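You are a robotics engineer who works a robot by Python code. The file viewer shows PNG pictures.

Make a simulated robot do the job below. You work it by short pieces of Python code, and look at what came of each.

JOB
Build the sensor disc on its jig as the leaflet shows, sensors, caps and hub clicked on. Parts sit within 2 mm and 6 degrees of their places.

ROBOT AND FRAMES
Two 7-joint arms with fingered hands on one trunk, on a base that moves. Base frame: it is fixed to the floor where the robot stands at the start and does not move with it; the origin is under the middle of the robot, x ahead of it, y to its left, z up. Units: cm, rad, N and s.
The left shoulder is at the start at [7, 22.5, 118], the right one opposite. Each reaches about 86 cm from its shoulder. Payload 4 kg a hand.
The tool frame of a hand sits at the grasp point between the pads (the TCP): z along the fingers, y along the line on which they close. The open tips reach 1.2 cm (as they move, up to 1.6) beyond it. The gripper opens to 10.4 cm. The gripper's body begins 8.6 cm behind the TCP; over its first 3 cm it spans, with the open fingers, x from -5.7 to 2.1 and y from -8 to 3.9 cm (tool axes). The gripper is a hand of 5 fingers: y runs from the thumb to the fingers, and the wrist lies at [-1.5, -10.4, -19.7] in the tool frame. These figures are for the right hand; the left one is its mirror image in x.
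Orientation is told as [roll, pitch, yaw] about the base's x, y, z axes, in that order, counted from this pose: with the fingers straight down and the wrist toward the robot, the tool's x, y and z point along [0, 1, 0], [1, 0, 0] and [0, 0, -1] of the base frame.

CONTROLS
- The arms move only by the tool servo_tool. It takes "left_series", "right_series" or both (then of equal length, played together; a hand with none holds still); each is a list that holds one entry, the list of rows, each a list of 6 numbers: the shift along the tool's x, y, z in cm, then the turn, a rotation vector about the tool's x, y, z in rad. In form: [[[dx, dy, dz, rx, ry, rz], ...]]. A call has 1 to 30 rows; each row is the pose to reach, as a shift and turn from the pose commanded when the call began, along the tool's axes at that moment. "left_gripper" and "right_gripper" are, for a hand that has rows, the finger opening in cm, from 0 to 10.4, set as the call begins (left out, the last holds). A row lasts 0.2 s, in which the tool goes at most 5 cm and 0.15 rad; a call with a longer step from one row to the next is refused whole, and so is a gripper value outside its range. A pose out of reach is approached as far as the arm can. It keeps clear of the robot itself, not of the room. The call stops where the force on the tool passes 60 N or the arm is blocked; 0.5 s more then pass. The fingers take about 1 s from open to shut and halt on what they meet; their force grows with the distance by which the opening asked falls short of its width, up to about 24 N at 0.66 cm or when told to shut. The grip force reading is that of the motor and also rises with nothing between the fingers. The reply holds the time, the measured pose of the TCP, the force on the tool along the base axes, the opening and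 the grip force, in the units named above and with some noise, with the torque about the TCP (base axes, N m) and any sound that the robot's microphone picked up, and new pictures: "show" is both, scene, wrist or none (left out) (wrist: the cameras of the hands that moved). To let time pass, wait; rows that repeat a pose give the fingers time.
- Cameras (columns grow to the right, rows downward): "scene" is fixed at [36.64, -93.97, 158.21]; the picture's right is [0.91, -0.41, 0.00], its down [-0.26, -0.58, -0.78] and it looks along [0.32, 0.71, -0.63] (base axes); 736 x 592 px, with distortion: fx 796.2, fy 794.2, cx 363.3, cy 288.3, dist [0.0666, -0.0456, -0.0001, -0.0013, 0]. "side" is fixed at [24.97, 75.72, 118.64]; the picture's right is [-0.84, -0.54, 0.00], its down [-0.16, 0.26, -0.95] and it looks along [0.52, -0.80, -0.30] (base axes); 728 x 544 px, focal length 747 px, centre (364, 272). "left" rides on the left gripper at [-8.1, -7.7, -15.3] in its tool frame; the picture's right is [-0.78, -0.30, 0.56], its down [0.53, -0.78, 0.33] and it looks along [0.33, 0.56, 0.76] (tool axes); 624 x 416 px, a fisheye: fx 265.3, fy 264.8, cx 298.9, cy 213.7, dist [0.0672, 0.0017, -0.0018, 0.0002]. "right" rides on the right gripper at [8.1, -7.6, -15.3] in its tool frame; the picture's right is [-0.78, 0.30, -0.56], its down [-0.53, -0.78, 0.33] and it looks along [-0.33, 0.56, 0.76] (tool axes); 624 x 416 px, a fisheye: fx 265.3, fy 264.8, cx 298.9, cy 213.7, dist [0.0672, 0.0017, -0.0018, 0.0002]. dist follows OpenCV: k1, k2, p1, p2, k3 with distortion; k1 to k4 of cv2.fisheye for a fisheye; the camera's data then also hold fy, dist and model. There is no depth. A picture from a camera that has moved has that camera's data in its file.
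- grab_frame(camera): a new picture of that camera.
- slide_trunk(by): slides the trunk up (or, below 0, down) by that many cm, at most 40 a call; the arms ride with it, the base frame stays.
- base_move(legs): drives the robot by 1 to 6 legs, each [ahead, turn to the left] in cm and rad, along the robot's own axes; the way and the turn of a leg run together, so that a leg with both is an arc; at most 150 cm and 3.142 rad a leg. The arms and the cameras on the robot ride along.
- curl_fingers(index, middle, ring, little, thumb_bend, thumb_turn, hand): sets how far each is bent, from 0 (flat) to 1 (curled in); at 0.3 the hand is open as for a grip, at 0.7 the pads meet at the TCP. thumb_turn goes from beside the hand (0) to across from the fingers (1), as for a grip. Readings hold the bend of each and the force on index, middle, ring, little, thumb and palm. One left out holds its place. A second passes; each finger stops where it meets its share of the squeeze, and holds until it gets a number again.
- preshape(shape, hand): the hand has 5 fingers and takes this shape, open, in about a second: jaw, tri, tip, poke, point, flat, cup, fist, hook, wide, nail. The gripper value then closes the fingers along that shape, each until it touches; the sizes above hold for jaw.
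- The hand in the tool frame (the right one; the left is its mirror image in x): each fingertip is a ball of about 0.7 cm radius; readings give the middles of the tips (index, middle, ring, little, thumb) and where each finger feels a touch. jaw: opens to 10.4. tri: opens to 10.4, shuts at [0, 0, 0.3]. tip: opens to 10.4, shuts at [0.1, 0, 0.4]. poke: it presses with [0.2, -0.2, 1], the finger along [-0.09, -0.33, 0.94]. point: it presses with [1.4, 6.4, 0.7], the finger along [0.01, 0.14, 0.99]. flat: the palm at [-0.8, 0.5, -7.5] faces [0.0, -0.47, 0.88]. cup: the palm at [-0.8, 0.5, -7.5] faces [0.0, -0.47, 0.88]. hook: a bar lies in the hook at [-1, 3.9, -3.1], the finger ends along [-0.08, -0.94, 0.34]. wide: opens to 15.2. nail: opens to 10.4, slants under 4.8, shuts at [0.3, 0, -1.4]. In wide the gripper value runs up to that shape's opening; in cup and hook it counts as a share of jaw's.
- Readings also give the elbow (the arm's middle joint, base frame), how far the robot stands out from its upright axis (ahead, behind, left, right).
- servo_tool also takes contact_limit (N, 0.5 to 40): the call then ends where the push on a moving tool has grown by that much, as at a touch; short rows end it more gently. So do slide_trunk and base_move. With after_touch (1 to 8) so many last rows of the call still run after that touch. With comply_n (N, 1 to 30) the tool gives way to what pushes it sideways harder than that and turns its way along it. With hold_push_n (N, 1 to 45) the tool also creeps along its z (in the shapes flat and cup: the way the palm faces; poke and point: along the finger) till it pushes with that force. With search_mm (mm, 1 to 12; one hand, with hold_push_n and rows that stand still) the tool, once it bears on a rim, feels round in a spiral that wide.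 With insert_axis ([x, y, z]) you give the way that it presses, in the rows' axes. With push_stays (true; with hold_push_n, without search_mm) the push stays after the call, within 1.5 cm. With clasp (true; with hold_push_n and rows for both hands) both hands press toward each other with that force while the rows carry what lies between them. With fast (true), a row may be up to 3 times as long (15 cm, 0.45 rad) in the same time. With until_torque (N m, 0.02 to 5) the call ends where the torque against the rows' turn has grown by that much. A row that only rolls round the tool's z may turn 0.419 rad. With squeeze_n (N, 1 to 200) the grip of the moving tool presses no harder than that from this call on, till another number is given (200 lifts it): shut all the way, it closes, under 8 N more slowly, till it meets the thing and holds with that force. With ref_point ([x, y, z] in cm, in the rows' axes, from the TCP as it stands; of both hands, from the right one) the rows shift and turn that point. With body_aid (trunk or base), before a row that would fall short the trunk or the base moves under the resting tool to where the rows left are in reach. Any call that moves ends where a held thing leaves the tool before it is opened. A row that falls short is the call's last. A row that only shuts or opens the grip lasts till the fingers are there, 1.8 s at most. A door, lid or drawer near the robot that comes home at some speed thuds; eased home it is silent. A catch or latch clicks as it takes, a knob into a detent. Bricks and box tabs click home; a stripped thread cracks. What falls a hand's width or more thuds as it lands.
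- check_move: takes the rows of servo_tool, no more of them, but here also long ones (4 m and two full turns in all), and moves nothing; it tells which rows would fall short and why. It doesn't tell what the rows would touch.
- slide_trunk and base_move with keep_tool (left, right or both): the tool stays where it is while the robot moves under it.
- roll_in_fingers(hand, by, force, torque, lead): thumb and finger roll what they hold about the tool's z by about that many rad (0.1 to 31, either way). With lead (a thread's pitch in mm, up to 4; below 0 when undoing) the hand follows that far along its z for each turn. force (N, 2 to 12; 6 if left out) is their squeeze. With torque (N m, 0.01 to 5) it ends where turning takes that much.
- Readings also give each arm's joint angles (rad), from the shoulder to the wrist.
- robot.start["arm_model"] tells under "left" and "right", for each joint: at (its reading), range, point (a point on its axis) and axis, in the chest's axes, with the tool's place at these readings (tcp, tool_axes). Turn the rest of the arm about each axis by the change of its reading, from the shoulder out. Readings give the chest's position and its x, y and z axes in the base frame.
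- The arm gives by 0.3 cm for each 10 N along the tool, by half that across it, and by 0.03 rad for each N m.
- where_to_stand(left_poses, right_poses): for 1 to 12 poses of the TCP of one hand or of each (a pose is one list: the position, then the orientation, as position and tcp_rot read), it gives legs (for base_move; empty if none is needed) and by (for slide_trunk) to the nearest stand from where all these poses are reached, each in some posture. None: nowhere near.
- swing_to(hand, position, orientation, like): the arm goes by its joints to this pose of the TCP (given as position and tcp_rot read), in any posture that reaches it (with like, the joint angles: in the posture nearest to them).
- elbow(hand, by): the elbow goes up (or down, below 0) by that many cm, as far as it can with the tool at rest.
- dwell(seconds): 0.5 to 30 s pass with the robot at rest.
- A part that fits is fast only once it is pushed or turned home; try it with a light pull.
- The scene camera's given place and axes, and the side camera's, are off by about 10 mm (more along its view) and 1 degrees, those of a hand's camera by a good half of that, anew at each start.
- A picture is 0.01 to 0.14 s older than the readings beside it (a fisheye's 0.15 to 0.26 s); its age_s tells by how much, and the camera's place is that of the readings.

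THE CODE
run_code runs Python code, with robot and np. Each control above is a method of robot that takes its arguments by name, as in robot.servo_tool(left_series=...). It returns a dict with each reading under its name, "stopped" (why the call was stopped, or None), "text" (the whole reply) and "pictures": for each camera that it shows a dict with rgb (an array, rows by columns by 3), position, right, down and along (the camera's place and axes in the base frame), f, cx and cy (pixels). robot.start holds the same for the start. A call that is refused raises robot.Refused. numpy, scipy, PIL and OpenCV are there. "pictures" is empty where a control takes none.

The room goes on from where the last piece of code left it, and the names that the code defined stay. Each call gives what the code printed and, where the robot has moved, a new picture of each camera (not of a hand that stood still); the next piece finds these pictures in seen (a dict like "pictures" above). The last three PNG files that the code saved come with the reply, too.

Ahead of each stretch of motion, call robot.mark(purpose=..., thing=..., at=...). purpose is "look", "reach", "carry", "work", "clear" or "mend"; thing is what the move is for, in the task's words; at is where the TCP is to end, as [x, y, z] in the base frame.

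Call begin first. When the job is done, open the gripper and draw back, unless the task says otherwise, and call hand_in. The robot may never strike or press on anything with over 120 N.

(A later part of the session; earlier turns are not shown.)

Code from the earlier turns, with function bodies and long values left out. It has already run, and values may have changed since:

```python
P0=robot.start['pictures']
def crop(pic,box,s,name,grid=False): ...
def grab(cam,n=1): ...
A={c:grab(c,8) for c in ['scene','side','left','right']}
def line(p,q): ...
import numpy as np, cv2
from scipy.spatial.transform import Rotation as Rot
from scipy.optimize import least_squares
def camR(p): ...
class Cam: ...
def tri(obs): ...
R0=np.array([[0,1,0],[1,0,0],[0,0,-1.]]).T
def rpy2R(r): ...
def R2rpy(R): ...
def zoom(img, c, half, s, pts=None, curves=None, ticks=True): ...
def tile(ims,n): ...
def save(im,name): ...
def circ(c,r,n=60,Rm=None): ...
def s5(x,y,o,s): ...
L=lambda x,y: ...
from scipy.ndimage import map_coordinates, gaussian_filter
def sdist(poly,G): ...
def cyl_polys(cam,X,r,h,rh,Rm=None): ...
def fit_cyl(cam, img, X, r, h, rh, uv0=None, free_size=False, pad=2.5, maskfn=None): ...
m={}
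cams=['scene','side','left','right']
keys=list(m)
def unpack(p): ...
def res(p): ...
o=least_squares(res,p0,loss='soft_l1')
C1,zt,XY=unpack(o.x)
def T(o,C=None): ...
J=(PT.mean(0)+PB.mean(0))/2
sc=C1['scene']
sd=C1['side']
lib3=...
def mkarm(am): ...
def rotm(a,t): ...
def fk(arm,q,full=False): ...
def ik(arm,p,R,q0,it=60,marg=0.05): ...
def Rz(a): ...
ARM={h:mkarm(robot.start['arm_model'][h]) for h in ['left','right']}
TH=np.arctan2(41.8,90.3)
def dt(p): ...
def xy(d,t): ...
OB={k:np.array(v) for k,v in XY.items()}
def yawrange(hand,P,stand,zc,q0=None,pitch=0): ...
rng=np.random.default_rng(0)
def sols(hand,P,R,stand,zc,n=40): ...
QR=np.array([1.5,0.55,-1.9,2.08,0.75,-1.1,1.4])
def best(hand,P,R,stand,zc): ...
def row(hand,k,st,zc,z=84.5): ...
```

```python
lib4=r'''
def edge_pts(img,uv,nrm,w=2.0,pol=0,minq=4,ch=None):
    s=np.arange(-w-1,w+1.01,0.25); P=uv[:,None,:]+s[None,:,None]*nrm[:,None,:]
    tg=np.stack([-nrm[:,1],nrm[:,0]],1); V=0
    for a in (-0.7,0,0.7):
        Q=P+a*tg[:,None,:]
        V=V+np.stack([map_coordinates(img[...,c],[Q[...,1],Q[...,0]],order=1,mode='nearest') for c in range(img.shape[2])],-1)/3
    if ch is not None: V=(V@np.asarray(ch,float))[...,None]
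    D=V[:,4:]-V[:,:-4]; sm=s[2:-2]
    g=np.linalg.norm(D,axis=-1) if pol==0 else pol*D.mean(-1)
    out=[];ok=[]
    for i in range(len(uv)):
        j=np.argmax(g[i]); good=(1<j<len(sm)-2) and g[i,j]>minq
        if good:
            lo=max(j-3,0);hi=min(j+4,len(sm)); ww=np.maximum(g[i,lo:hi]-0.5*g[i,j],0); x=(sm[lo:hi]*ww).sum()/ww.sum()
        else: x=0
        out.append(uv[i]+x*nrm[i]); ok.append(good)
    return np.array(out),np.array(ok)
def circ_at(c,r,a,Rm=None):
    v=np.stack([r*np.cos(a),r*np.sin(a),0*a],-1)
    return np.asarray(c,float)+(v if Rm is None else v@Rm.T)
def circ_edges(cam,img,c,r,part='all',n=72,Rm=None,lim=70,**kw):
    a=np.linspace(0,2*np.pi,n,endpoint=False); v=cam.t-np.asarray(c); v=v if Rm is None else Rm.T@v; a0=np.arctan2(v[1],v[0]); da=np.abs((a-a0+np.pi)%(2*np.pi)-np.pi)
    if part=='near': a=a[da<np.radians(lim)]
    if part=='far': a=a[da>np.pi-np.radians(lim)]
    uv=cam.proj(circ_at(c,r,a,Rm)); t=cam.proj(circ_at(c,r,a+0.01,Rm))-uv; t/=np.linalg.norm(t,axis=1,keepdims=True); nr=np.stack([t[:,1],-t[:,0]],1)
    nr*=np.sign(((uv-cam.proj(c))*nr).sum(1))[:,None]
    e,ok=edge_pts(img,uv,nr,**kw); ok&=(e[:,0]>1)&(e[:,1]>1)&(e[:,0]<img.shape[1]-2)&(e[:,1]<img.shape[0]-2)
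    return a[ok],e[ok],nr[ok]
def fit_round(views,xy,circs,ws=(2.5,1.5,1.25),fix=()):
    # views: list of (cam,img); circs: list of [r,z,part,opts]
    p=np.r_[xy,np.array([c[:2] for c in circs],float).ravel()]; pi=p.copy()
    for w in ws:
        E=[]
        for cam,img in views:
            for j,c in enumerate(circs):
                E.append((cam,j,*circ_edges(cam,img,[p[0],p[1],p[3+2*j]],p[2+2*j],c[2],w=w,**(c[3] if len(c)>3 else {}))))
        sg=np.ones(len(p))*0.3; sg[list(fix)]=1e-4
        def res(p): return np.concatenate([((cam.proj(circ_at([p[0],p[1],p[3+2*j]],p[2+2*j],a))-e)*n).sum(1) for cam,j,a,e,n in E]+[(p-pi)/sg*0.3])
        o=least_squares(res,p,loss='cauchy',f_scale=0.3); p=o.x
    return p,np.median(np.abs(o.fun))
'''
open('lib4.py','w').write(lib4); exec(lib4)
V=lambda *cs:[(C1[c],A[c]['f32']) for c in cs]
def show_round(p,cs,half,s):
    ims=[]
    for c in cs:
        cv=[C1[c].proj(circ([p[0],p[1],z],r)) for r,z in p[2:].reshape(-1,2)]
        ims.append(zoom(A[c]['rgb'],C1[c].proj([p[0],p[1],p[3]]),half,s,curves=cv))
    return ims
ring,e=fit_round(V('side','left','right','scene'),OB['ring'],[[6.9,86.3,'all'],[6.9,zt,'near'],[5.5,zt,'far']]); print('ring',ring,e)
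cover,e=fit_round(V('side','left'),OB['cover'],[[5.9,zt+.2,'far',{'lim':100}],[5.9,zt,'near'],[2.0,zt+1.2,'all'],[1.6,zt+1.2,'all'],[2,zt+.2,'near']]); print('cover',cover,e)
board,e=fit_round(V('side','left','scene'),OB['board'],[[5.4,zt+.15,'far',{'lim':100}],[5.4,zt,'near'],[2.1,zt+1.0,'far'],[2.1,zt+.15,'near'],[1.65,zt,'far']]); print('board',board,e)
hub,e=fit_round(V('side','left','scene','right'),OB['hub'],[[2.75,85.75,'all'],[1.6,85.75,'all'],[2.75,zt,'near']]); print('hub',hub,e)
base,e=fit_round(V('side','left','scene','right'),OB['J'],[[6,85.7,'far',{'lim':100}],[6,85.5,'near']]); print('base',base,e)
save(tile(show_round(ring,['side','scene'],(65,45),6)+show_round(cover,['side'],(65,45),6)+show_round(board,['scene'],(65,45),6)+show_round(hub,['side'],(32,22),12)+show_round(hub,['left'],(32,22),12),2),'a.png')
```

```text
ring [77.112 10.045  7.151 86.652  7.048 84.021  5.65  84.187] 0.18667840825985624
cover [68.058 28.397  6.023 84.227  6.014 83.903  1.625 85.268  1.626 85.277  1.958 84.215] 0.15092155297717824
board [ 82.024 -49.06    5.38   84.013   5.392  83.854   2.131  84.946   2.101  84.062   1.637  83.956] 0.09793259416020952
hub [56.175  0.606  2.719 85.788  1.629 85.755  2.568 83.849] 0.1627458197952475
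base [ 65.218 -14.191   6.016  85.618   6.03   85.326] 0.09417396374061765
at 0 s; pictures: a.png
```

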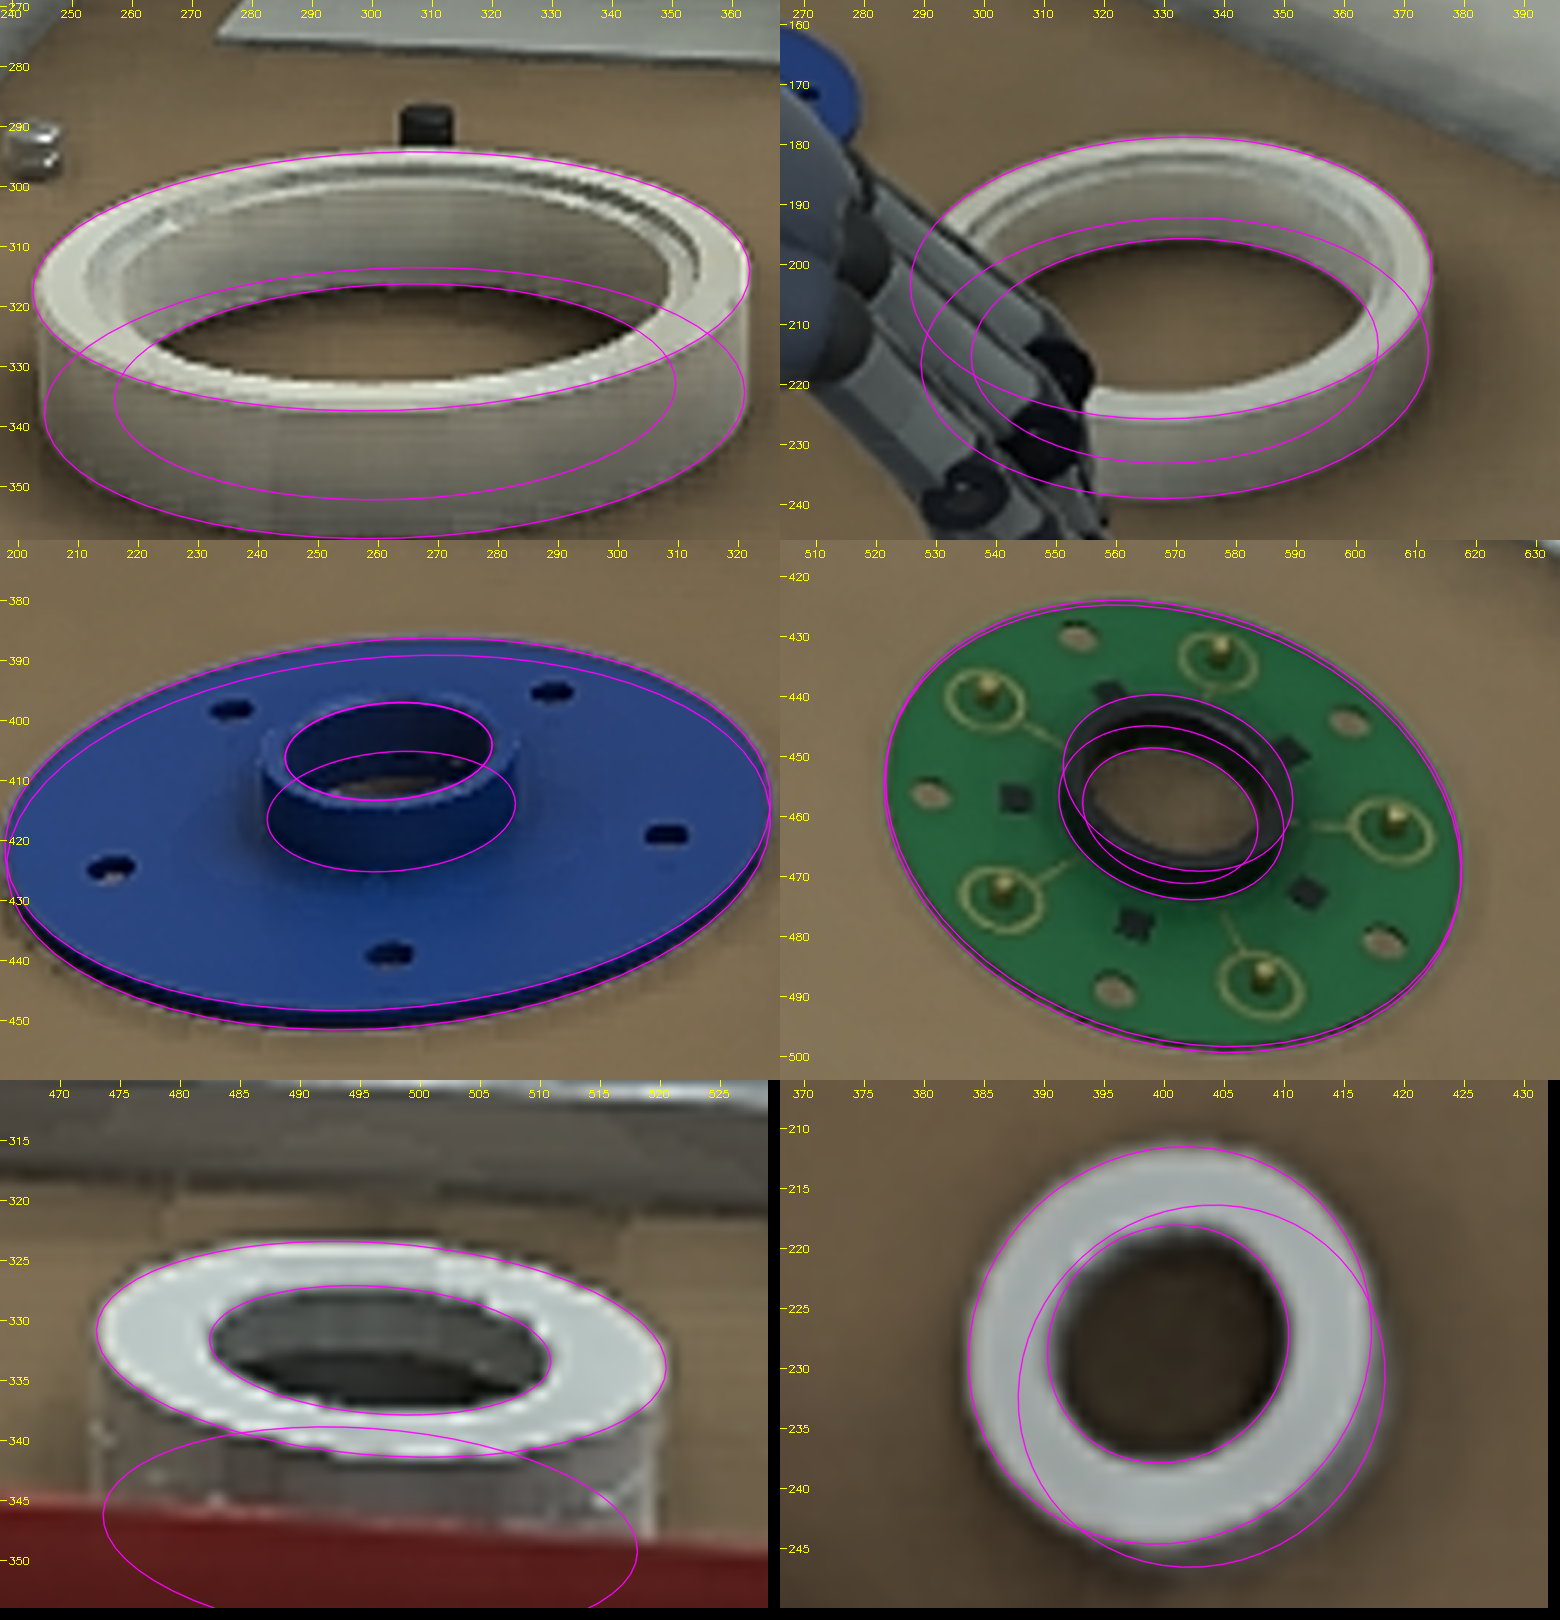

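```python
need=[('right','J',-15),('right','J',45),('right','J',90),('right','Y4',45),('right','S1',45),('right','board',30),('left','J',-75),('left','J',0),('left','Y5',-75),('left','C5',-45),('left','hub',-60),('left','S5',-30),('left','C4',0),('left','C3',-30)]
print([n[0][0]+n[1]+str(n[2]) for n in need])
for zc in [118,126]:
 for hd in [0.0,0.15]:
  for d0,t0 in [(3,-30),(3,-35),(6,-30),(6,-35),(6,-40)]:
    v=[best(h,np.r_[OB[k],84.5],Rz(TH+np.radians(y))@R0,(d0,t0,hd),zc)[0] for h,k,y in need]
    print(zc,hd,d0,t0,' '.join('%5.2f'%a for a in v))
def pose(k,y,z=84.5): return [*OB[k],z,0,0,TH+np.radians(y)]
try:
    r=robot.where_to_stand(left_poses=[pose(k,y) for h,k,y in need if h=='left'],right_poses=[pose(k,y) for h,k,y in need if h=='right']); print(r['text'])
except Exception as e: print(e)
```

```text
['rJ-15', 'rJ45', 'rJ90', 'rY445', 'rS145', 'rboard30', 'lJ-75', 'lJ0', 'lY5-75', 'lC5-45', 'lhub-60', 'lS5-30', 'lC40', 'lC3-30']
118 0.0 3 -30  0.45  0.62  0.47  0.93  0.63  1.01  0.59  0.52  0.11  0.40  0.28  0.62  0.83  1.04
118 0.0 3 -35  0.32  0.51  0.36  0.81  0.60  1.08  0.51  0.40  0.19  0.42  0.29  0.73  0.69  1.10
118 0.0 6 -30  0.47  0.68  0.55  0.83  0.52  1.08  0.49  0.45 -1.00  0.35  0.18  0.89  1.04  1.02
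118 0.0 6 -35  0.35  0.56  0.45  0.70  0.49  1.14  0.41  0.32  0.12  0.41  0.19  0.97  0.93  1.06
118 0.0 6 -40  0.22  0.43  0.33  0.60  0.50  1.03  0.36  0.22  0.23  0.45  0.23  1.03  0.77  1.00
118 0.15 3 -30  0.61  0.83  0.70  0.81  0.50  1.12  0.72  0.57  0.16  0.41  0.37 -1.00  0.62  0.78
118 0.15 3 -35  0.47  0.70  0.60  0.68  0.47  1.13  0.64  0.52  0.22  0.54  0.37  0.26  0.44  0.91
118 0.15 6 -30  0.58  0.72  0.77  0.72  0.40  1.12  0.62  0.53 -1.00  0.34  0.28  0.57  0.89  0.84
118 0.15 6 -35  0.50  0.75  0.67  0.59  0.37  1.01  0.53  0.44  0.15  0.41  0.27  0.71  0.78  0.97
118 0.15 6 -40  0.35  0.62  0.55  0.49  0.37  0.89  0.47  0.33  0.24  0.42  0.30  0.80  0.60  1.10
126 0.0 3 -30  0.44  0.59  0.40  1.06  0.77  0.82  0.73  0.53  0.28  0.55  0.43  0.10  0.59  0.96
126 0.0 3 -35  0.31  0.48  0.30  0.94  0.74  1.00  0.65  0.54  0.35  0.65  0.44  0.45  0.36  1.09
126 0.0 6 -30  0.49  0.65  0.50  0.97  0.66  1.00  0.63  0.46  0.21  0.45  0.35  0.67  0.86  1.02
126 0.0 6 -35  0.36  0.54  0.40  0.84  0.64  1.10  0.56  0.47  0.29  0.53  0.35  0.78  0.73  1.15
126 0.0 6 -40  0.22  0.42  0.29  0.74  0.64  1.08  0.51  0.38  0.39  0.57  0.39  0.84  0.50  1.15
126 0.15 3 -30  0.58  0.79  0.65  0.95  0.64  1.03  0.86  0.58  0.32  0.55  0.52 -1.00  0.10  0.69
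126 0.15 3 -35  0.48  0.67  0.55  0.82  0.62  1.17  0.78  0.60  0.38  0.69  0.52 -1.00 -1.00  0.83
126 0.15 6 -30  0.61  0.85  0.73  0.86  0.54  1.04  0.76  0.50  0.25  0.49  0.43 -1.00  0.67  0.77
126 0.15 6 -35  0.47  0.72  0.62  0.73  0.52  1.15  0.68  0.52  0.31  0.63  0.43  0.40  0.51  0.91
126 0.15 6 -40  0.37  0.60  0.50  0.63  0.52  1.03  0.62  0.48  0.40  0.71  0.45  0.54 -1.00  1.03
legs: [[0.0, -0.464], [33.54, 0.0], [0.0, 0.464]]
by: 10.0
at 0 s; pictures: scene, side
```

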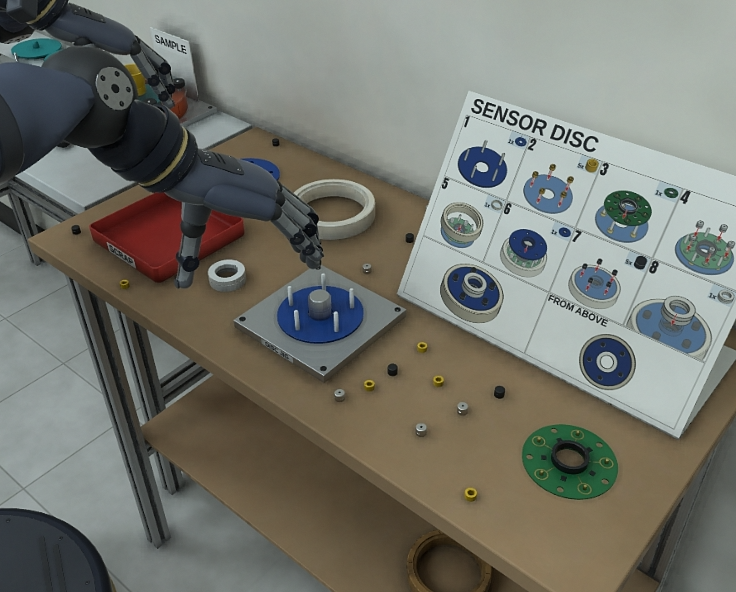

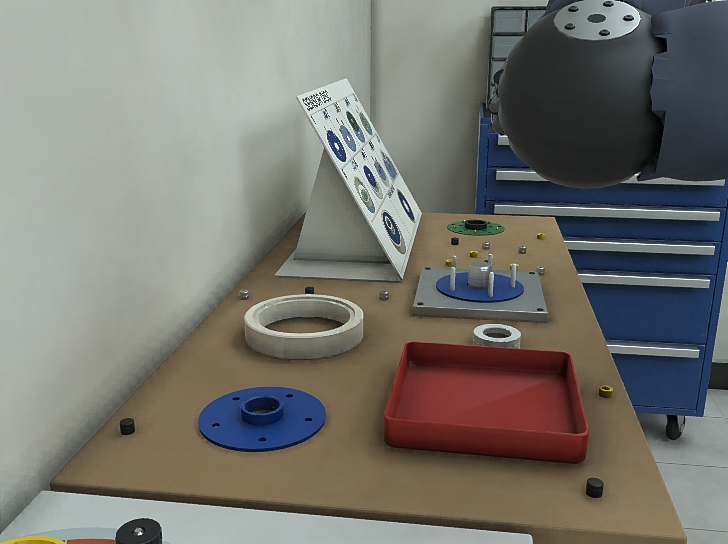

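```python
LOG=[]
def rec(r):
    global LAST
    LAST=r; LOG.append({k:v for k,v in r.items() if k!='pictures'}); return r
g=xy(6,-32); v=g-np.array([0.2,0.02]); a=np.arctan2(v[1],v[0]); print(g,a,np.linalg.norm(v))
robot.mark(purpose='reach',thing='jig and parts',at=[72.4,-55.6,119.5])
r=rec(robot.slide_trunk(by=8)); print(r['text'])
r=rec(robot.base_move(legs=[[0,float(a-0.002)],[float(np.linalg.norm(v)),0],[0,float(0.08-a)]])); print(r['text'])
```

```text
[ 18.887 -26.519] -0.9572939568528689 32.45837644501937
time: 1.5
left_position: [47.48, 6.52, 118.68]
left_tcp_rot: [0.0, 0.0, 0.0]
left_force: [0.1, 0.7, 0.7]
left_wrist_torque: [-0.02, 0.0, 0.02]
left_opening: 10.36
left_grasp_force: 0.0
left_shape: jaw
left_bend: [0.3, 0.3, 0.3, 0.3, 0.3, 0.97]
left_finger forces: [0.0, 0.0, 0.1, 0.0, 0.0, 0.0]
left_fingertips: [[-0.61, 5.79, 0.34], [1.09, 5.94, 0.42], [2.84, 5.99, -0.02], [4.34, 5.72, -1.89], [0.05, -5.91, 0.19]]
left_joint angles: [1.463, 0.456, -1.019, 2.094, 1.03, -1.998, 1.328]
left_elbow: [37.27, 35.43, 123.54]
right_position: [51.16, -33.3, 119.48]
right_tcp_rot: [0.0, 0.0, -0.001]
right_force: [0.8, -0.1, 0.5]
right_wrist_torque: [-0.03, -0.01, 0.01]
right_opening: 10.36
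right_grasp_force: 0.1
right_shape: jaw
right_bend: [0.3, 0.3, 0.3, 0.3, 0.3, 0.97]
right_finger forces: [0.1, 0.0, 0.0, 0.0, 0.0, 0.0]
right_fingertips: [[0.61, 5.78, 0.34], [-1.14, 5.93, 0.4], [-2.79, 5.86, -0.03], [-4.29, 5.8, -1.92], [0.02, -5.9, 0.17]]
right_joint angles: [-0.29, 2.124, 0.412, 1.988, 1.66, -0.908, 0.749]
right_elbow: [13.8, -50.06, 142.82]
trunk travel left (down, up): [-75.5, 18.5]
robot x, y, heading: [0.2, 0.02, 0.002]
stands out: [58.8, 27.0, 42.9, 58.2]
chest position: [0.04, 0.05, 125.92]
chest axes: [[1.0, 0.0, -0.0005], [0.0, 1.0, 0.0002], [0.0005, -0.0002, 1.0]]
time: 8.9
left_position: [65.3, -15.74, 118.75]
left_tcp_rot: [0.0, 0.002, 0.09]
left_force: [-0.1, 0.9, 0.5]
left_wrist_torque: [0.01, 0.0, -0.02]
left_opening: 10.36
left_grasp_force: 0.0
left_shape: jaw
left_bend: [0.3, 0.3, 0.3, 0.3, 0.3, 0.97]
left_finger forces: [0.1, 0.1, 0.0, 0.0, 0.0, 0.1]
left_fingertips: [[-0.61, 5.79, 0.34], [1.09, 5.94, 0.42], [2.84, 5.99, -0.02], [4.34, 5.72, -1.89], [0.05, -5.91, 0.19]]
left_joint angles: [1.463, 0.454, -1.019, 2.091, 1.028, -1.998, 1.325]
left_elbow: [52.59, 12.07, 123.97]
right_position: [72.46, -55.31, 119.48]
right_tcp_rot: [-0.002, 0.003, 0.09]
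right_force: [0.2, 0.4, 0.0]
right_wrist_torque: [-0.01, 0.02, -0.02]
right_opening: 10.36
right_grasp_force: 0.0
right_shape: jaw
right_bend: [0.3, 0.3, 0.3, 0.3, 0.3, 0.97]
right_finger forces: [0.1, 0.0, 0.0, 0.0, 0.0, 0.1]
right_fingertips: [[0.61, 5.78, 0.34], [-1.14, 5.93, 0.4], [-2.79, 5.86, -0.03], [-4.29, 5.8, -1.92], [0.02, -5.9, 0.17]]
right_joint angles: [-0.288, 2.124, 0.412, 1.988, 1.66, -0.908, 0.749]
right_elbow: [36.82, -75.15, 142.74]
trunk travel left (down, up): [-75.5, 18.5]
robot x, y, heading: [18.66, -26.61, 0.088]
stands out: [58.7, 27.0, 42.8, 58.3]
chest position: [18.58, -26.49, 125.98]
chest axes: [[0.996, 0.0889, 0.0], [-0.0889, 0.996, 0.0006], [0.0001, -0.0006, 1.0]]
at 9 s; pictures: scene, right, left, side
```

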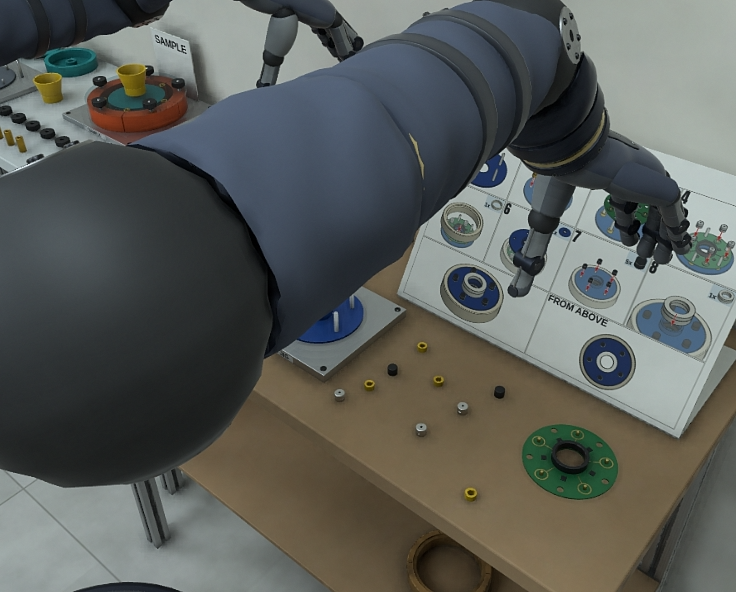

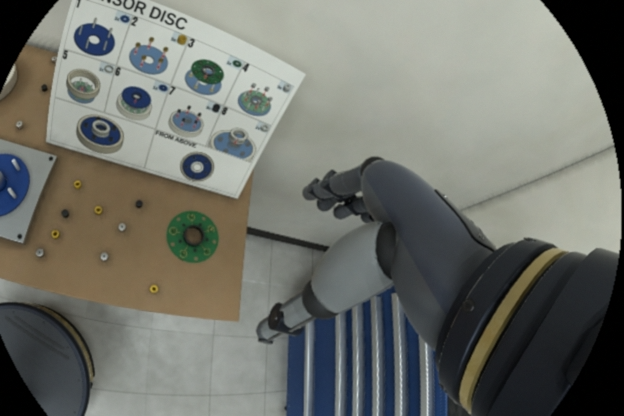

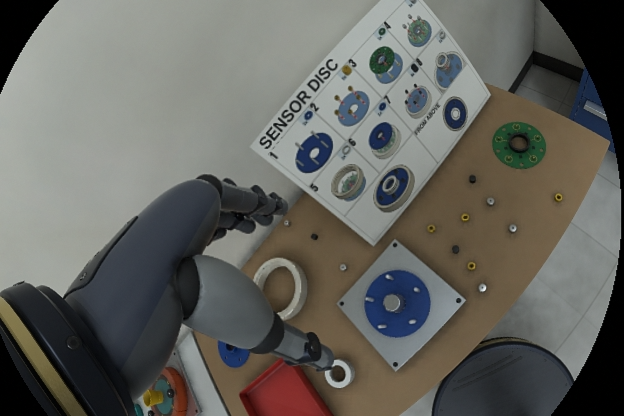

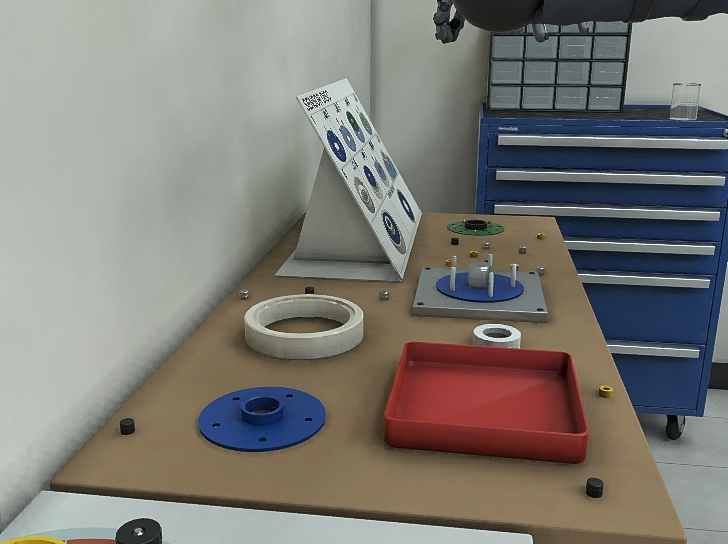

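```python
def grab(cam,n=1):
    ims=[];ps=[]
    for i in range(n):
        p=robot.grab_frame(camera=cam)['pictures'][cam]
        ims.append(p['rgb'].astype(np.float32)); ps.append(p)
    p=dict(p); p['f32']=np.mean(ims,0); p['rgb']=np.clip(p['f32']+0.5,0,255).astype(np.uint8); p['name']=cam
    p['all']=np.array([np.r_[q['position'],q['right'],q['down'],q['along']] for q in ps])
    for k in ['position','right','down','along']: p[k]=np.mean([q[k] for q in ps],0)
    return p
B={c:grab(c,6) for c in ['left','right']}
print(B['left']['all'].std(0),B['left']['all'][:,:3]); 
print(A['left']['position'],P0['left']['position'])
print(robot.grab_frame(camera='left').keys())
for c in A: A[c]['name']=c
# screws
scr=[{'scene':(242,318.5),'side':(539.7,309.2),'left':(464.2,196),'right':(96.3,190)},{'scene':(323,368),'side':(531.5,272.6),'left':(505.8,122.5),'right':(188.4,207.2)},
{'scene':(397,309),'side':(427.2,268.2),'left':(429,96.8),'right':(198.7,134.5)},{'side':(419.8,303.2),'left':(387.3,157.7),'right':(120.2,113.8)}]
SC=np.array([T(s)[0] for s in scr]); print(SC,SC.mean(0),[dt(s)-dt(SC.mean(0)) for s in SC])
```

```text
[0. 0. 0. 0. 0. 0. 0. 0. 0. 0. 0. 0.] [[ 58.54 -24.55 134.06]
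 [ 58.54 -24.55 134.06]
 [ 58.54 -24.55 134.06]
 [ 58.54 -24.55 134.06]
 [ 58.54 -24.55 134.06]
 [ 58.54 -24.55 134.06]]
[ 39.87  -1.48 126.13] [ 39.87  -1.48 126.13]
dict_keys(['stopped', 'text', 'taken', 'pictures'])
[[ 55.088 -10.49   85.344]
 [ 61.508 -24.336  85.338]
 [ 75.366 -17.886  85.347]
 [ 68.957  -4.025  85.389]] [ 65.23  -14.184  85.354] [array([-7.651,  7.613]), array([-7.642, -7.649]), array([ 7.643, -7.617]), array([7.65 , 7.653])]
at 9 s; pictures: none, as the robot has not moved
```

```python
lib5=r'''
import copy
from scipy.sparse import lil_matrix
DIM={'Y':(0.65,0.72,0.33),'S':(0.66,1.03,0.12),'C':(0.645,1.03,0),'K':(0.42,0.04,0)}
class Cal:
    def __init__(s): s.P={}; s.S={}; s.P0={}; s.views=[]; s.circs={}
    def add(s,k,v,sig,prior=None):
        s.P[k]=np.atleast_1d(np.array(v,float)); s.S[k]=np.ones(len(s.P[k]))*sig; s.P0[k]=s.P[k].copy() if prior is None else np.ones(len(s.P[k]))*prior
    def cam(s,pic,P=None,vid=None):
        P=P or s.P; c=pic['_c'] if '_c' in pic else pic.setdefault('_c',Cam({k:v for k,v in pic.items() if k not in('rgb','f32')}))
        c=c.moved(P['cam_'+pic['name']])
        vid=pic.get('vid') if vid is None else vid
        if vid is not None and 'v%d'%vid in P:
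            d=P['v%d'%vid]; tcp=c.t+c.R@np.array([0,0,18.]); Rm=Rot.from_rotvec(d[:3]).as_matrix()
            c=Cam(c.p,Rm@c.R,tcp+Rm@(c.t-tcp)+d[3:])
        return c
    def bottom(s,k,P=None):
        P=P or s.P
        if k[0]=='K': return np.r_[P[k],P['zk']]
        return np.r_[P[k],P['zt']]
    def mid(s,k,P=None): return s.bottom(k,P)+[0,0,DIM[k[0]][1]/2]
    def circle(s,k,P=None):
        P=P or s.P; o=s.circs[k][0]; return np.r_[P[o],P['zt'][0]+P[k][1]],P[k][0]
    def addview(s,pic):
        pic['vid']=len(s.views); s.views.append({'pic':pic,'pts':{},'edges':{}})
        if pic['name'] in('left','right'): s.add('v%d'%pic['vid'],np.zeros(6),np.array([.0012]*3+[.03]*3))
        return s.views[-1]
    def measure(s,v,pts=(),circs=(),w=1.5,uv0={},verbose=True):
        pic=v['pic']; c=s.cam(pic); H,W=pic['rgb'].shape[:2]
        for k in pts:
            pr=c.proj(s.mid(k))
            if not(6<pr[0]<W-6 and 6<pr[1]<H-6): continue
            uv,b,e=fit_cyl(c,pic['f32'],s.bottom(k),*DIM[k[0]],uv0=uv0.get(k)); v['pts'][k]=uv
        for k in circs:
            C,r=s.circle(k); v['edges'][k]=circ_edges(c,pic['f32'],C,r,s.circs[k][1],n=48,w=w,**s.circs[k][2])
    def vres(s,v,P):
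        c=s.cam(v['pic'],P); sg=0.2 if v['pic']['name']=='right' else 0.14; r=[np.zeros(0)]
        if v['pts']: r.append(((c.proj(np.array([s.mid(k,P) for k in v['pts']]))-np.array(list(v['pts'].values())))/sg).ravel())
        for k,(a,e,n) in v['edges'].items():
            C,rr=s.circle(k,P); r.append(((c.proj(circ_at(C,rr,a))-e)*n).sum(1)/0.45)
        for f in v.get('extra',[]): r.append(f(s,c,P))
        return np.concatenate(r)
    def deps(s,v):
        d={'cam_'+v['pic']['name'],'v%d'%v['pic']['vid'],'zt','zk'}|set(v['pts'])|set(v['edges'])|{s.circs[k][0] for k in v['edges']}|set(v.get('deps',[]))
        return [k for k in d if k in s.P]
    def solve(s,it=8):
        ks=list(s.P); off=dict(zip(ks,np.cumsum([0]+[len(s.P[k]) for k in ks]))); N=sum(len(s.P[k]) for k in ks)
        for i in range(it):
            Hm=np.diag(np.concatenate([1/s.S[k]**2 for k in ks])); g=np.concatenate([(s.P[k]-s.P0[k])/s.S[k]**2 for k in ks])
            for v in s.views:
                r=s.vres(v,s.P)
                if len(r)==0: continue
                idx=[];Jc=[]
                for k in s.deps(v):
                    for j in range(len(s.P[k])):
                        s.P[k][j]+=1e-5; Jc.append((s.vres(v,s.P)-r)/1e-5); s.P[k][j]-=1e-5; idx.append(off[k]+j)
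                Jc=np.array(Jc).T; sc=max(1.5,6-2*i); w=1/(1+(r/sc)**2)
                Hm[np.ix_(idx,idx)]+=Jc.T@(Jc*w[:,None]); g[idx]+=Jc.T@(w*r)
            dx=-np.linalg.solve(Hm,g)
            for k in ks: s.P[k]+=dx[off[k]:off[k]+len(s.P[k])]
            if np.abs(dx).max()<3e-4 and i>=2: break
        sd=np.sqrt(np.diag(np.linalg.inv(Hm))); s.sd={k:sd[off[k]:off[k]+len(s.P[k])] for k in ks}
    def report(s,v):
        c=s.cam(v['pic']); i=v['pic']['vid']
        print(i,v['pic']['name'],s.P.get('v%d'%i,np.zeros(0)).round(4),' '.join('%s(%.1f,%.1f)'%(k,*(c.proj(s.mid(k))-uv)) for k,uv in v['pts'].items()),' '.join('%s:%.2f'%(k,np.median(np.abs(((c.proj(circ_at(*s.circle(k),a))-e)*n).sum(1)))) for k,(a,e,n) in v['edges'].items() if len(a)))
'''
open('lib5.py','w').write(lib5); exec(lib5)
cal=Cal()
for i,c in enumerate(cams):
    s_=1 if i<2 else 0.6
    cal.add('cam_'+c,o.x[6*i:6*i+6],np.array([.01]*3+[.6,.6,1.0])*s_,prior=0)
cal.add('zt',zt,10); cal.add('zk',85.34,10)
for k in keys: cal.add(k,XY[k],10)
for i in range(4): cal.add('K%d'%i,SC[i,:2],10)
for k,p in dict(J=base,ring=ring,cover=cover,board=board,hub=hub).items(): cal.add(k,p[:2],10)
def addc(k,obj,r,z,part,**kw): cal.circs[k]=(obj,part,kw); cal.add(k,[r,z-zt],0.2)
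addc('bF','J',6.016,85.62,'far',lim=100); addc('bN','J',6.03,85.33,'near')
addc('rT','ring',7.15,86.65,'far',lim=100)
addc('cF','cover',6.02,84.22,'far',lim=100); addc('cN','cover',6.02,83.91,'near')
addc('gF','board',5.38,84.03,'far',lim=100); addc('gN','board',5.39,83.88,'near'); addc('gC','board',2.13,84.95,'far')
addc('hT','hub',2.72,85.79,'far',lim=100); addc('hI','hub',1.63,85.76,'all')
KS=['K0','K1','K2','K3']
vis={'scene':(['K0','K1','K2'],['bF','bN','rT','gF','gN','gC','hT','hI']),'side':(KS,['bF','bN','rT','cF','cN','gF','gN','gC','hT','hI']),'left':(KS,['bF','bN','rT','cF','cN','gF','gN','gC','hT','hI']),'right':(KS,['bF','bN','rT','hT','hI'])}
for c in cams:
    v=cal.addview(A[c]); v['pts']={k:m[k][c] for k in keys if c in m[k]}; cal.measure(v,*vis[c])
cal.solve()
for v in cal.views: cal.report(v)
ims=[]
for c in B:
    cc=cal.cam(B[c]); ims.append(zoom(B[c]['rgb'],(440,230) if c=='left' else (125,180),(175,150) if c=='left' else (125,150),2.6,pts=[cc.proj(cal.mid(k)) for k in keys+KS]))
save(tile(ims,2),'a.png')
```

```text
0 scene [] Y1(0.1,0.1) Y2(-0.0,0.0) Y3(0.1,0.1) Y4(0.0,0.1) Y5(0.0,0.2) S1(0.0,0.0) S2(-0.0,-0.0) S3(-0.0,-0.1) S4(0.0,-0.1) C1(0.0,-0.1) C2(-0.0,-0.1) C3(0.0,0.0) C4(-0.0,0.1) C5(-0.0,-0.0) K0(0.0,0.0) K1(-0.0,-0.0) K2(-0.0,0.1) bF:0.07 bN:0.05 rT:0.13 gF:0.08 gN:0.08 gC:0.09 hT:0.08 hI:0.17
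1 side [] Y2(0.0,0.0) Y4(-0.1,0.1) Y5(-0.0,0.3) S2(0.2,0.0) S3(0.1,-0.2) S4(0.0,-0.1) S5(0.0,0.1) C2(-0.0,-0.1) C4(-0.0,-0.0) C5(0.0,-0.1) K0(-0.0,-0.1) K1(0.0,-0.1) K2(-0.2,0.0) K3(-0.1,-0.0) bF:0.11 bN:0.09 rT:0.19 cF:0.05 cN:0.05 gF:0.15 gN:0.09 gC:0.15 hT:0.06 hI:0.13
2 left [-0.    -0.     0.     0.003 -0.001 -0.001] Y1(-0.0,0.1) Y2(0.0,-0.0) Y3(-0.0,0.1) Y4(-0.1,0.1) Y5(0.0,0.0) S1(-0.0,0.1) S2(-0.0,-0.1) S3(-0.0,-0.2) S4(0.1,0.0) S5(-0.0,-0.1) C1(0.0,-0.0) C2(0.0,-0.0) C3(0.0,0.1) C5(-0.1,-0.0) K0(0.1,0.1) K1(-0.0,-0.0) K2(0.1,0.0) K3(0.1,0.1) bF:0.11 bN:0.12 rT:0.07 cF:0.15 cN:0.10 gF:0.06 gN:0.07 gC:0.23 hT:0.05 hI:0.14
3 right [-0.    -0.     0.    -0.004  0.     0.001] Y1(-0.2,-0.0) Y2(0.0,-0.1) Y3(-0.2,0.0) Y4(-0.1,0.4) S1(0.1,-0.0) S2(0.2,-0.1) S3(0.1,0.0) S4(-0.0,-0.1) S5(0.0,-0.3) C1(0.0,0.1) C2(0.1,0.1) C3(-0.0,-0.0) K0(-0.1,-0.1) K1(-0.0,-0.0) K2(0.0,0.1) K3(-0.0,0.1) bF:0.09 bN:0.13 rT:0.05 hT:0.08 hI:0.12
at 9 s; pictures: a.png
```

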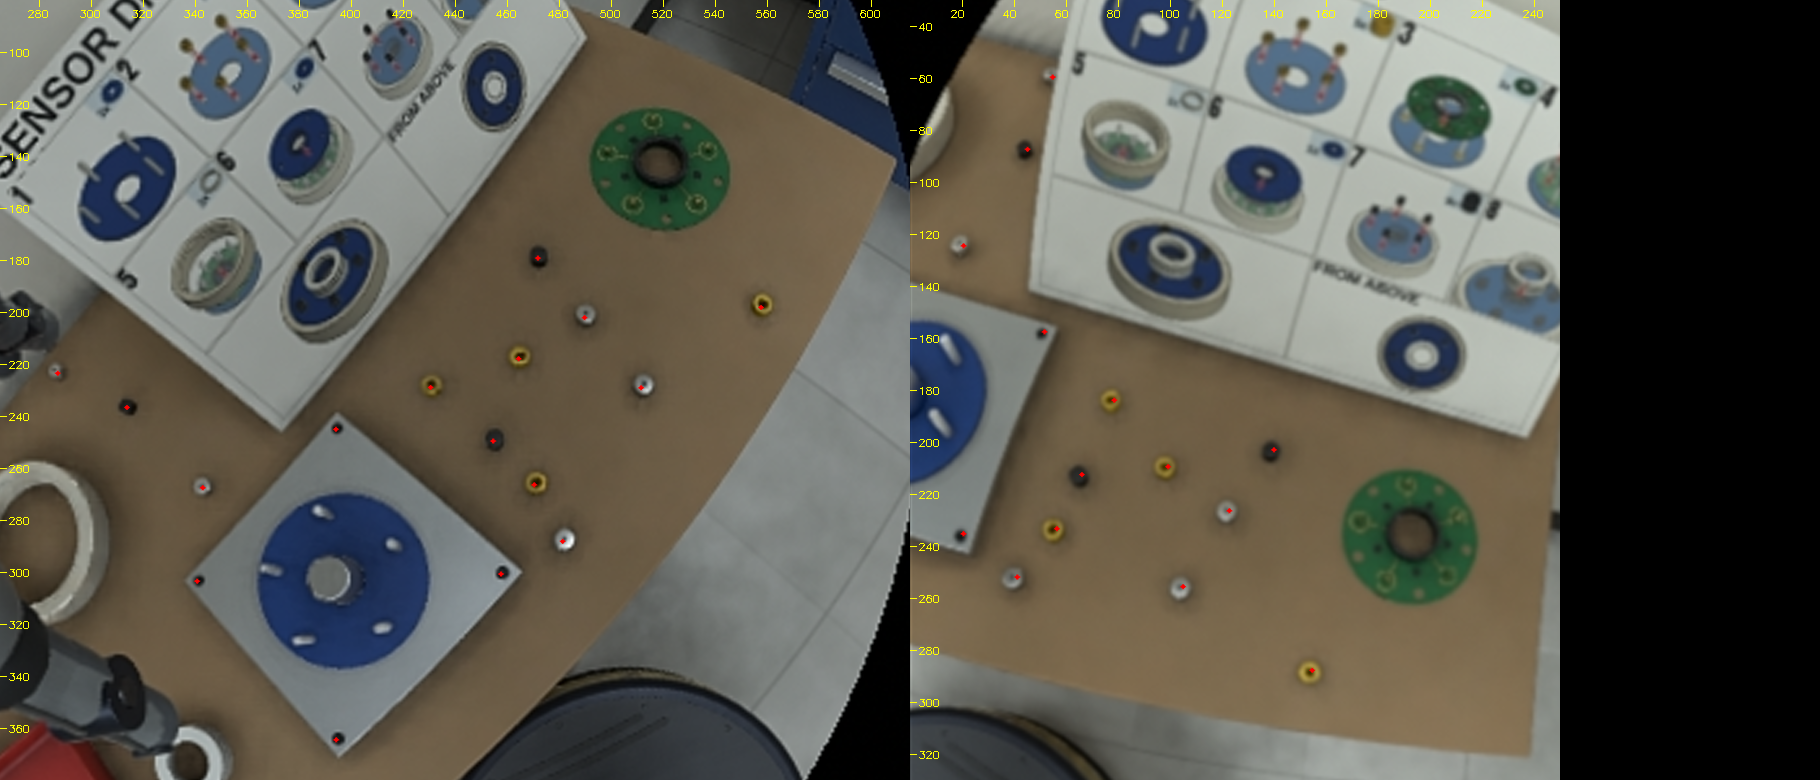

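```python
v=cal.addview(B['left']); cal.measure(v,['Y1','Y2','Y3','Y4','S1','S2','S3','S4','S5','C1','C2','C3']+KS,['bF','bN','gF','gN'],w=2)
v=cal.addview(B['right']); cal.measure(v,['Y1','Y2','Y3','Y4','S1','S2','S3','S4','C1','C2','C3','K1','K2'],['gF','gN'],w=2)
cal.solve()
for v in cal.views[-2:]: cal.report(v)
def calsum():
    for k in ['cam_scene','cam_side','cam_left','cam_right','zt','J','bF','gF']: print(k,cal.P[k].round(4),cal.sd[k].round(4))
calsum()
robot.mark(purpose='reach',thing='spacer',at=[*cal.P['Y5'],96])
r=rec(robot.preshape(shape='nail',hand='left')); print(r['left_fingertips'],r['left_bend'],r['left_opening'])
r=rec(robot.preshape(shape='nail',hand='right')); print(r['right_fingertips'],r['right_bend'],r['right_opening'])
```

```text
4 left [ 0.001  0.001 -0.    -0.015  0.023 -0.002] Y1(-0.0,0.2) Y2(-0.1,-0.1) Y3(-0.1,0.1) Y4(0.1,0.0) S1(0.0,0.0) S2(-0.3,-0.0) S3(-0.0,-0.0) S4(-0.2,-0.1) S5(0.1,0.2) C1(-0.0,0.0) C2(0.1,0.0) C3(0.0,-0.0) K0(0.0,0.0) K1(0.0,0.0) K2(-0.0,-0.0) K3(0.1,-0.0) bF:0.10 bN:0.06 gF:0.04 gN:0.10
5 right [-0.001 -0.001 -0.     0.02  -0.015  0.014] Y1(0.1,0.0) Y2(-0.0,0.0) Y3(0.1,-0.0) Y4(0.0,-0.1) S1(-0.0,-0.4) S2(0.5,1.5) S3(-0.0,-0.0) S4(-0.1,-0.2) C1(-0.1,-0.0) C2(0.0,-0.1) C3(-0.1,0.1) K1(0.0,-0.0) K2(0.0,0.2) gF:0.15 gN:0.19
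cam_scene [ 0.007 -0.003  0.016 -0.197  0.612  0.528] [0.001 0.001 0.001 0.298 0.253 0.33 ]
cam_side [-0.003 -0.002 -0.002 -0.838 -0.414 -0.321] [0.    0.001 0.001 0.252 0.265 0.285]
cam_left [ 0.002  0.004 -0.003  0.029 -0.425  0.647] [0.001 0.001 0.002 0.23  0.224 0.297]
cam_right [ 0.001  0.008 -0.007 -0.082  0.356 -1.049] [0.002 0.002 0.001 0.242 0.23  0.297]
zt [83.939] [0.278]
J [ 65.275 -14.368] [0.241 0.224]
bF [5.998 1.703] [0.015 0.019]
gF [5.353 0.108] [0.016 0.022]
[[-0.08, 5.57, 0.33], [0.87, -0.23, -4.28], [2.51, -0.76, -4.98], [3.63, -0.87, -5.49], [0.05, -5.91, 0.19]] [0.31, 0.9, 0.92, 0.92, 0.3, 0.97] 10.17
[[-0.03, 5.85, 0.14], [-0.93, -0.29, -4.38], [-2.53, -0.81, -5.04], [-3.58, -0.92, -5.49], [0.02, -5.9, 0.17]] [0.31, 0.9, 0.92, 0.92, 0.3, 0.97] 9.81
at 11 s; pictures: scene, right, side
```

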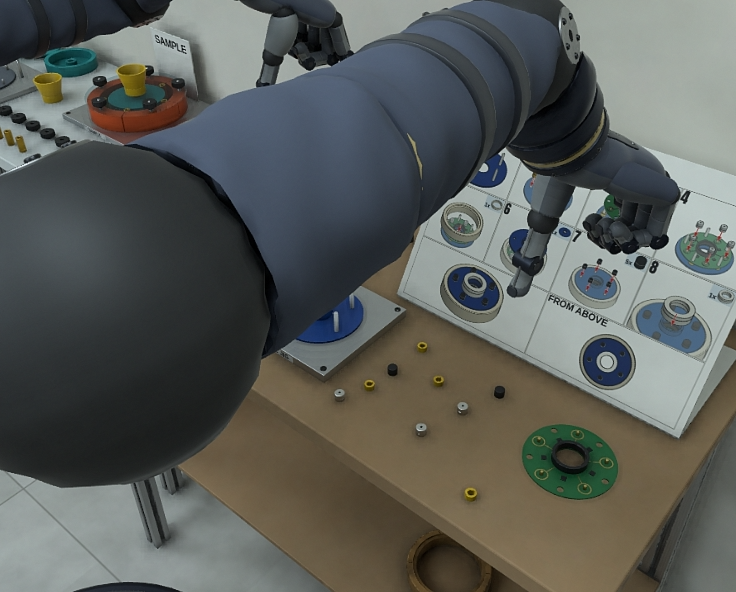

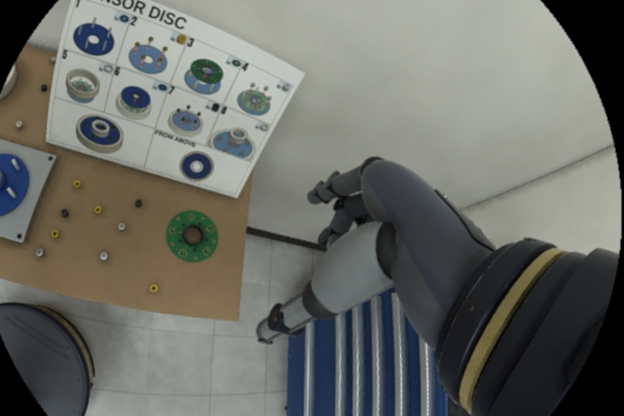

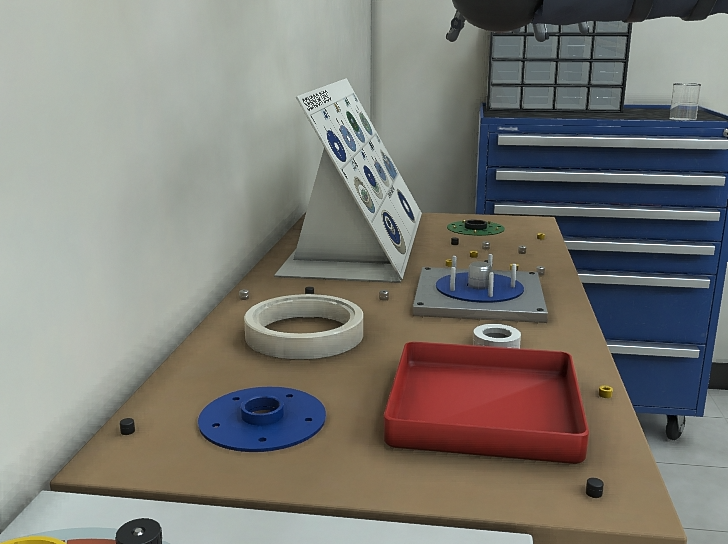

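```python
def tcp(h,r=None):
    r=r or LAST; return np.array(r[h+'_position'],float),rpy2R(r[h+'_tcp_rot'])
def t2w(h,X,r=None):
    p,R=tcp(h,r); return p+np.asarray(X,float)@R.T
def gridcurves(cam,h,x,ys=range(-6,7,2),zs=range(-10,3,2)):
    return [cam.proj(t2w(h,[[x,y,z] for z in zs])) for y in ys]+[cam.proj(t2w(h,[[x,y,z] for y in ys])) for z in zs]
S_=grab('scene',4); cs=cal.cam(S_)
L_=grab('left',4); cl=cal.cam(L_); R_=grab('right',4); cr=cal.cam(R_)
print(robot.dwell.__doc__)
ft=np.array(LAST['right_fingertips']); fl=np.array(LAST['left_fingertips'])
a=zoom(S_['rgb'],(600,230),(110,90),4,pts=cs.proj(t2w('right',ft)),curves=gridcurves(cs,'right',-3.6))
b=zoom(S_['rgb'],(310,50),(70,50),6,pts=cs.proj(t2w('left',fl)))
c=zoom(R_['rgb'],(320,260),(100,90),4,pts=cr.proj(t2w('right',ft)))
d=zoom(L_['rgb'],(280,290),(100,110),3.3,pts=cl.proj(t2w('left',fl)))
save(tile([a,b,c,d],2),'a.png')
```

```text
None
at 14 s; pictures: a.png
```

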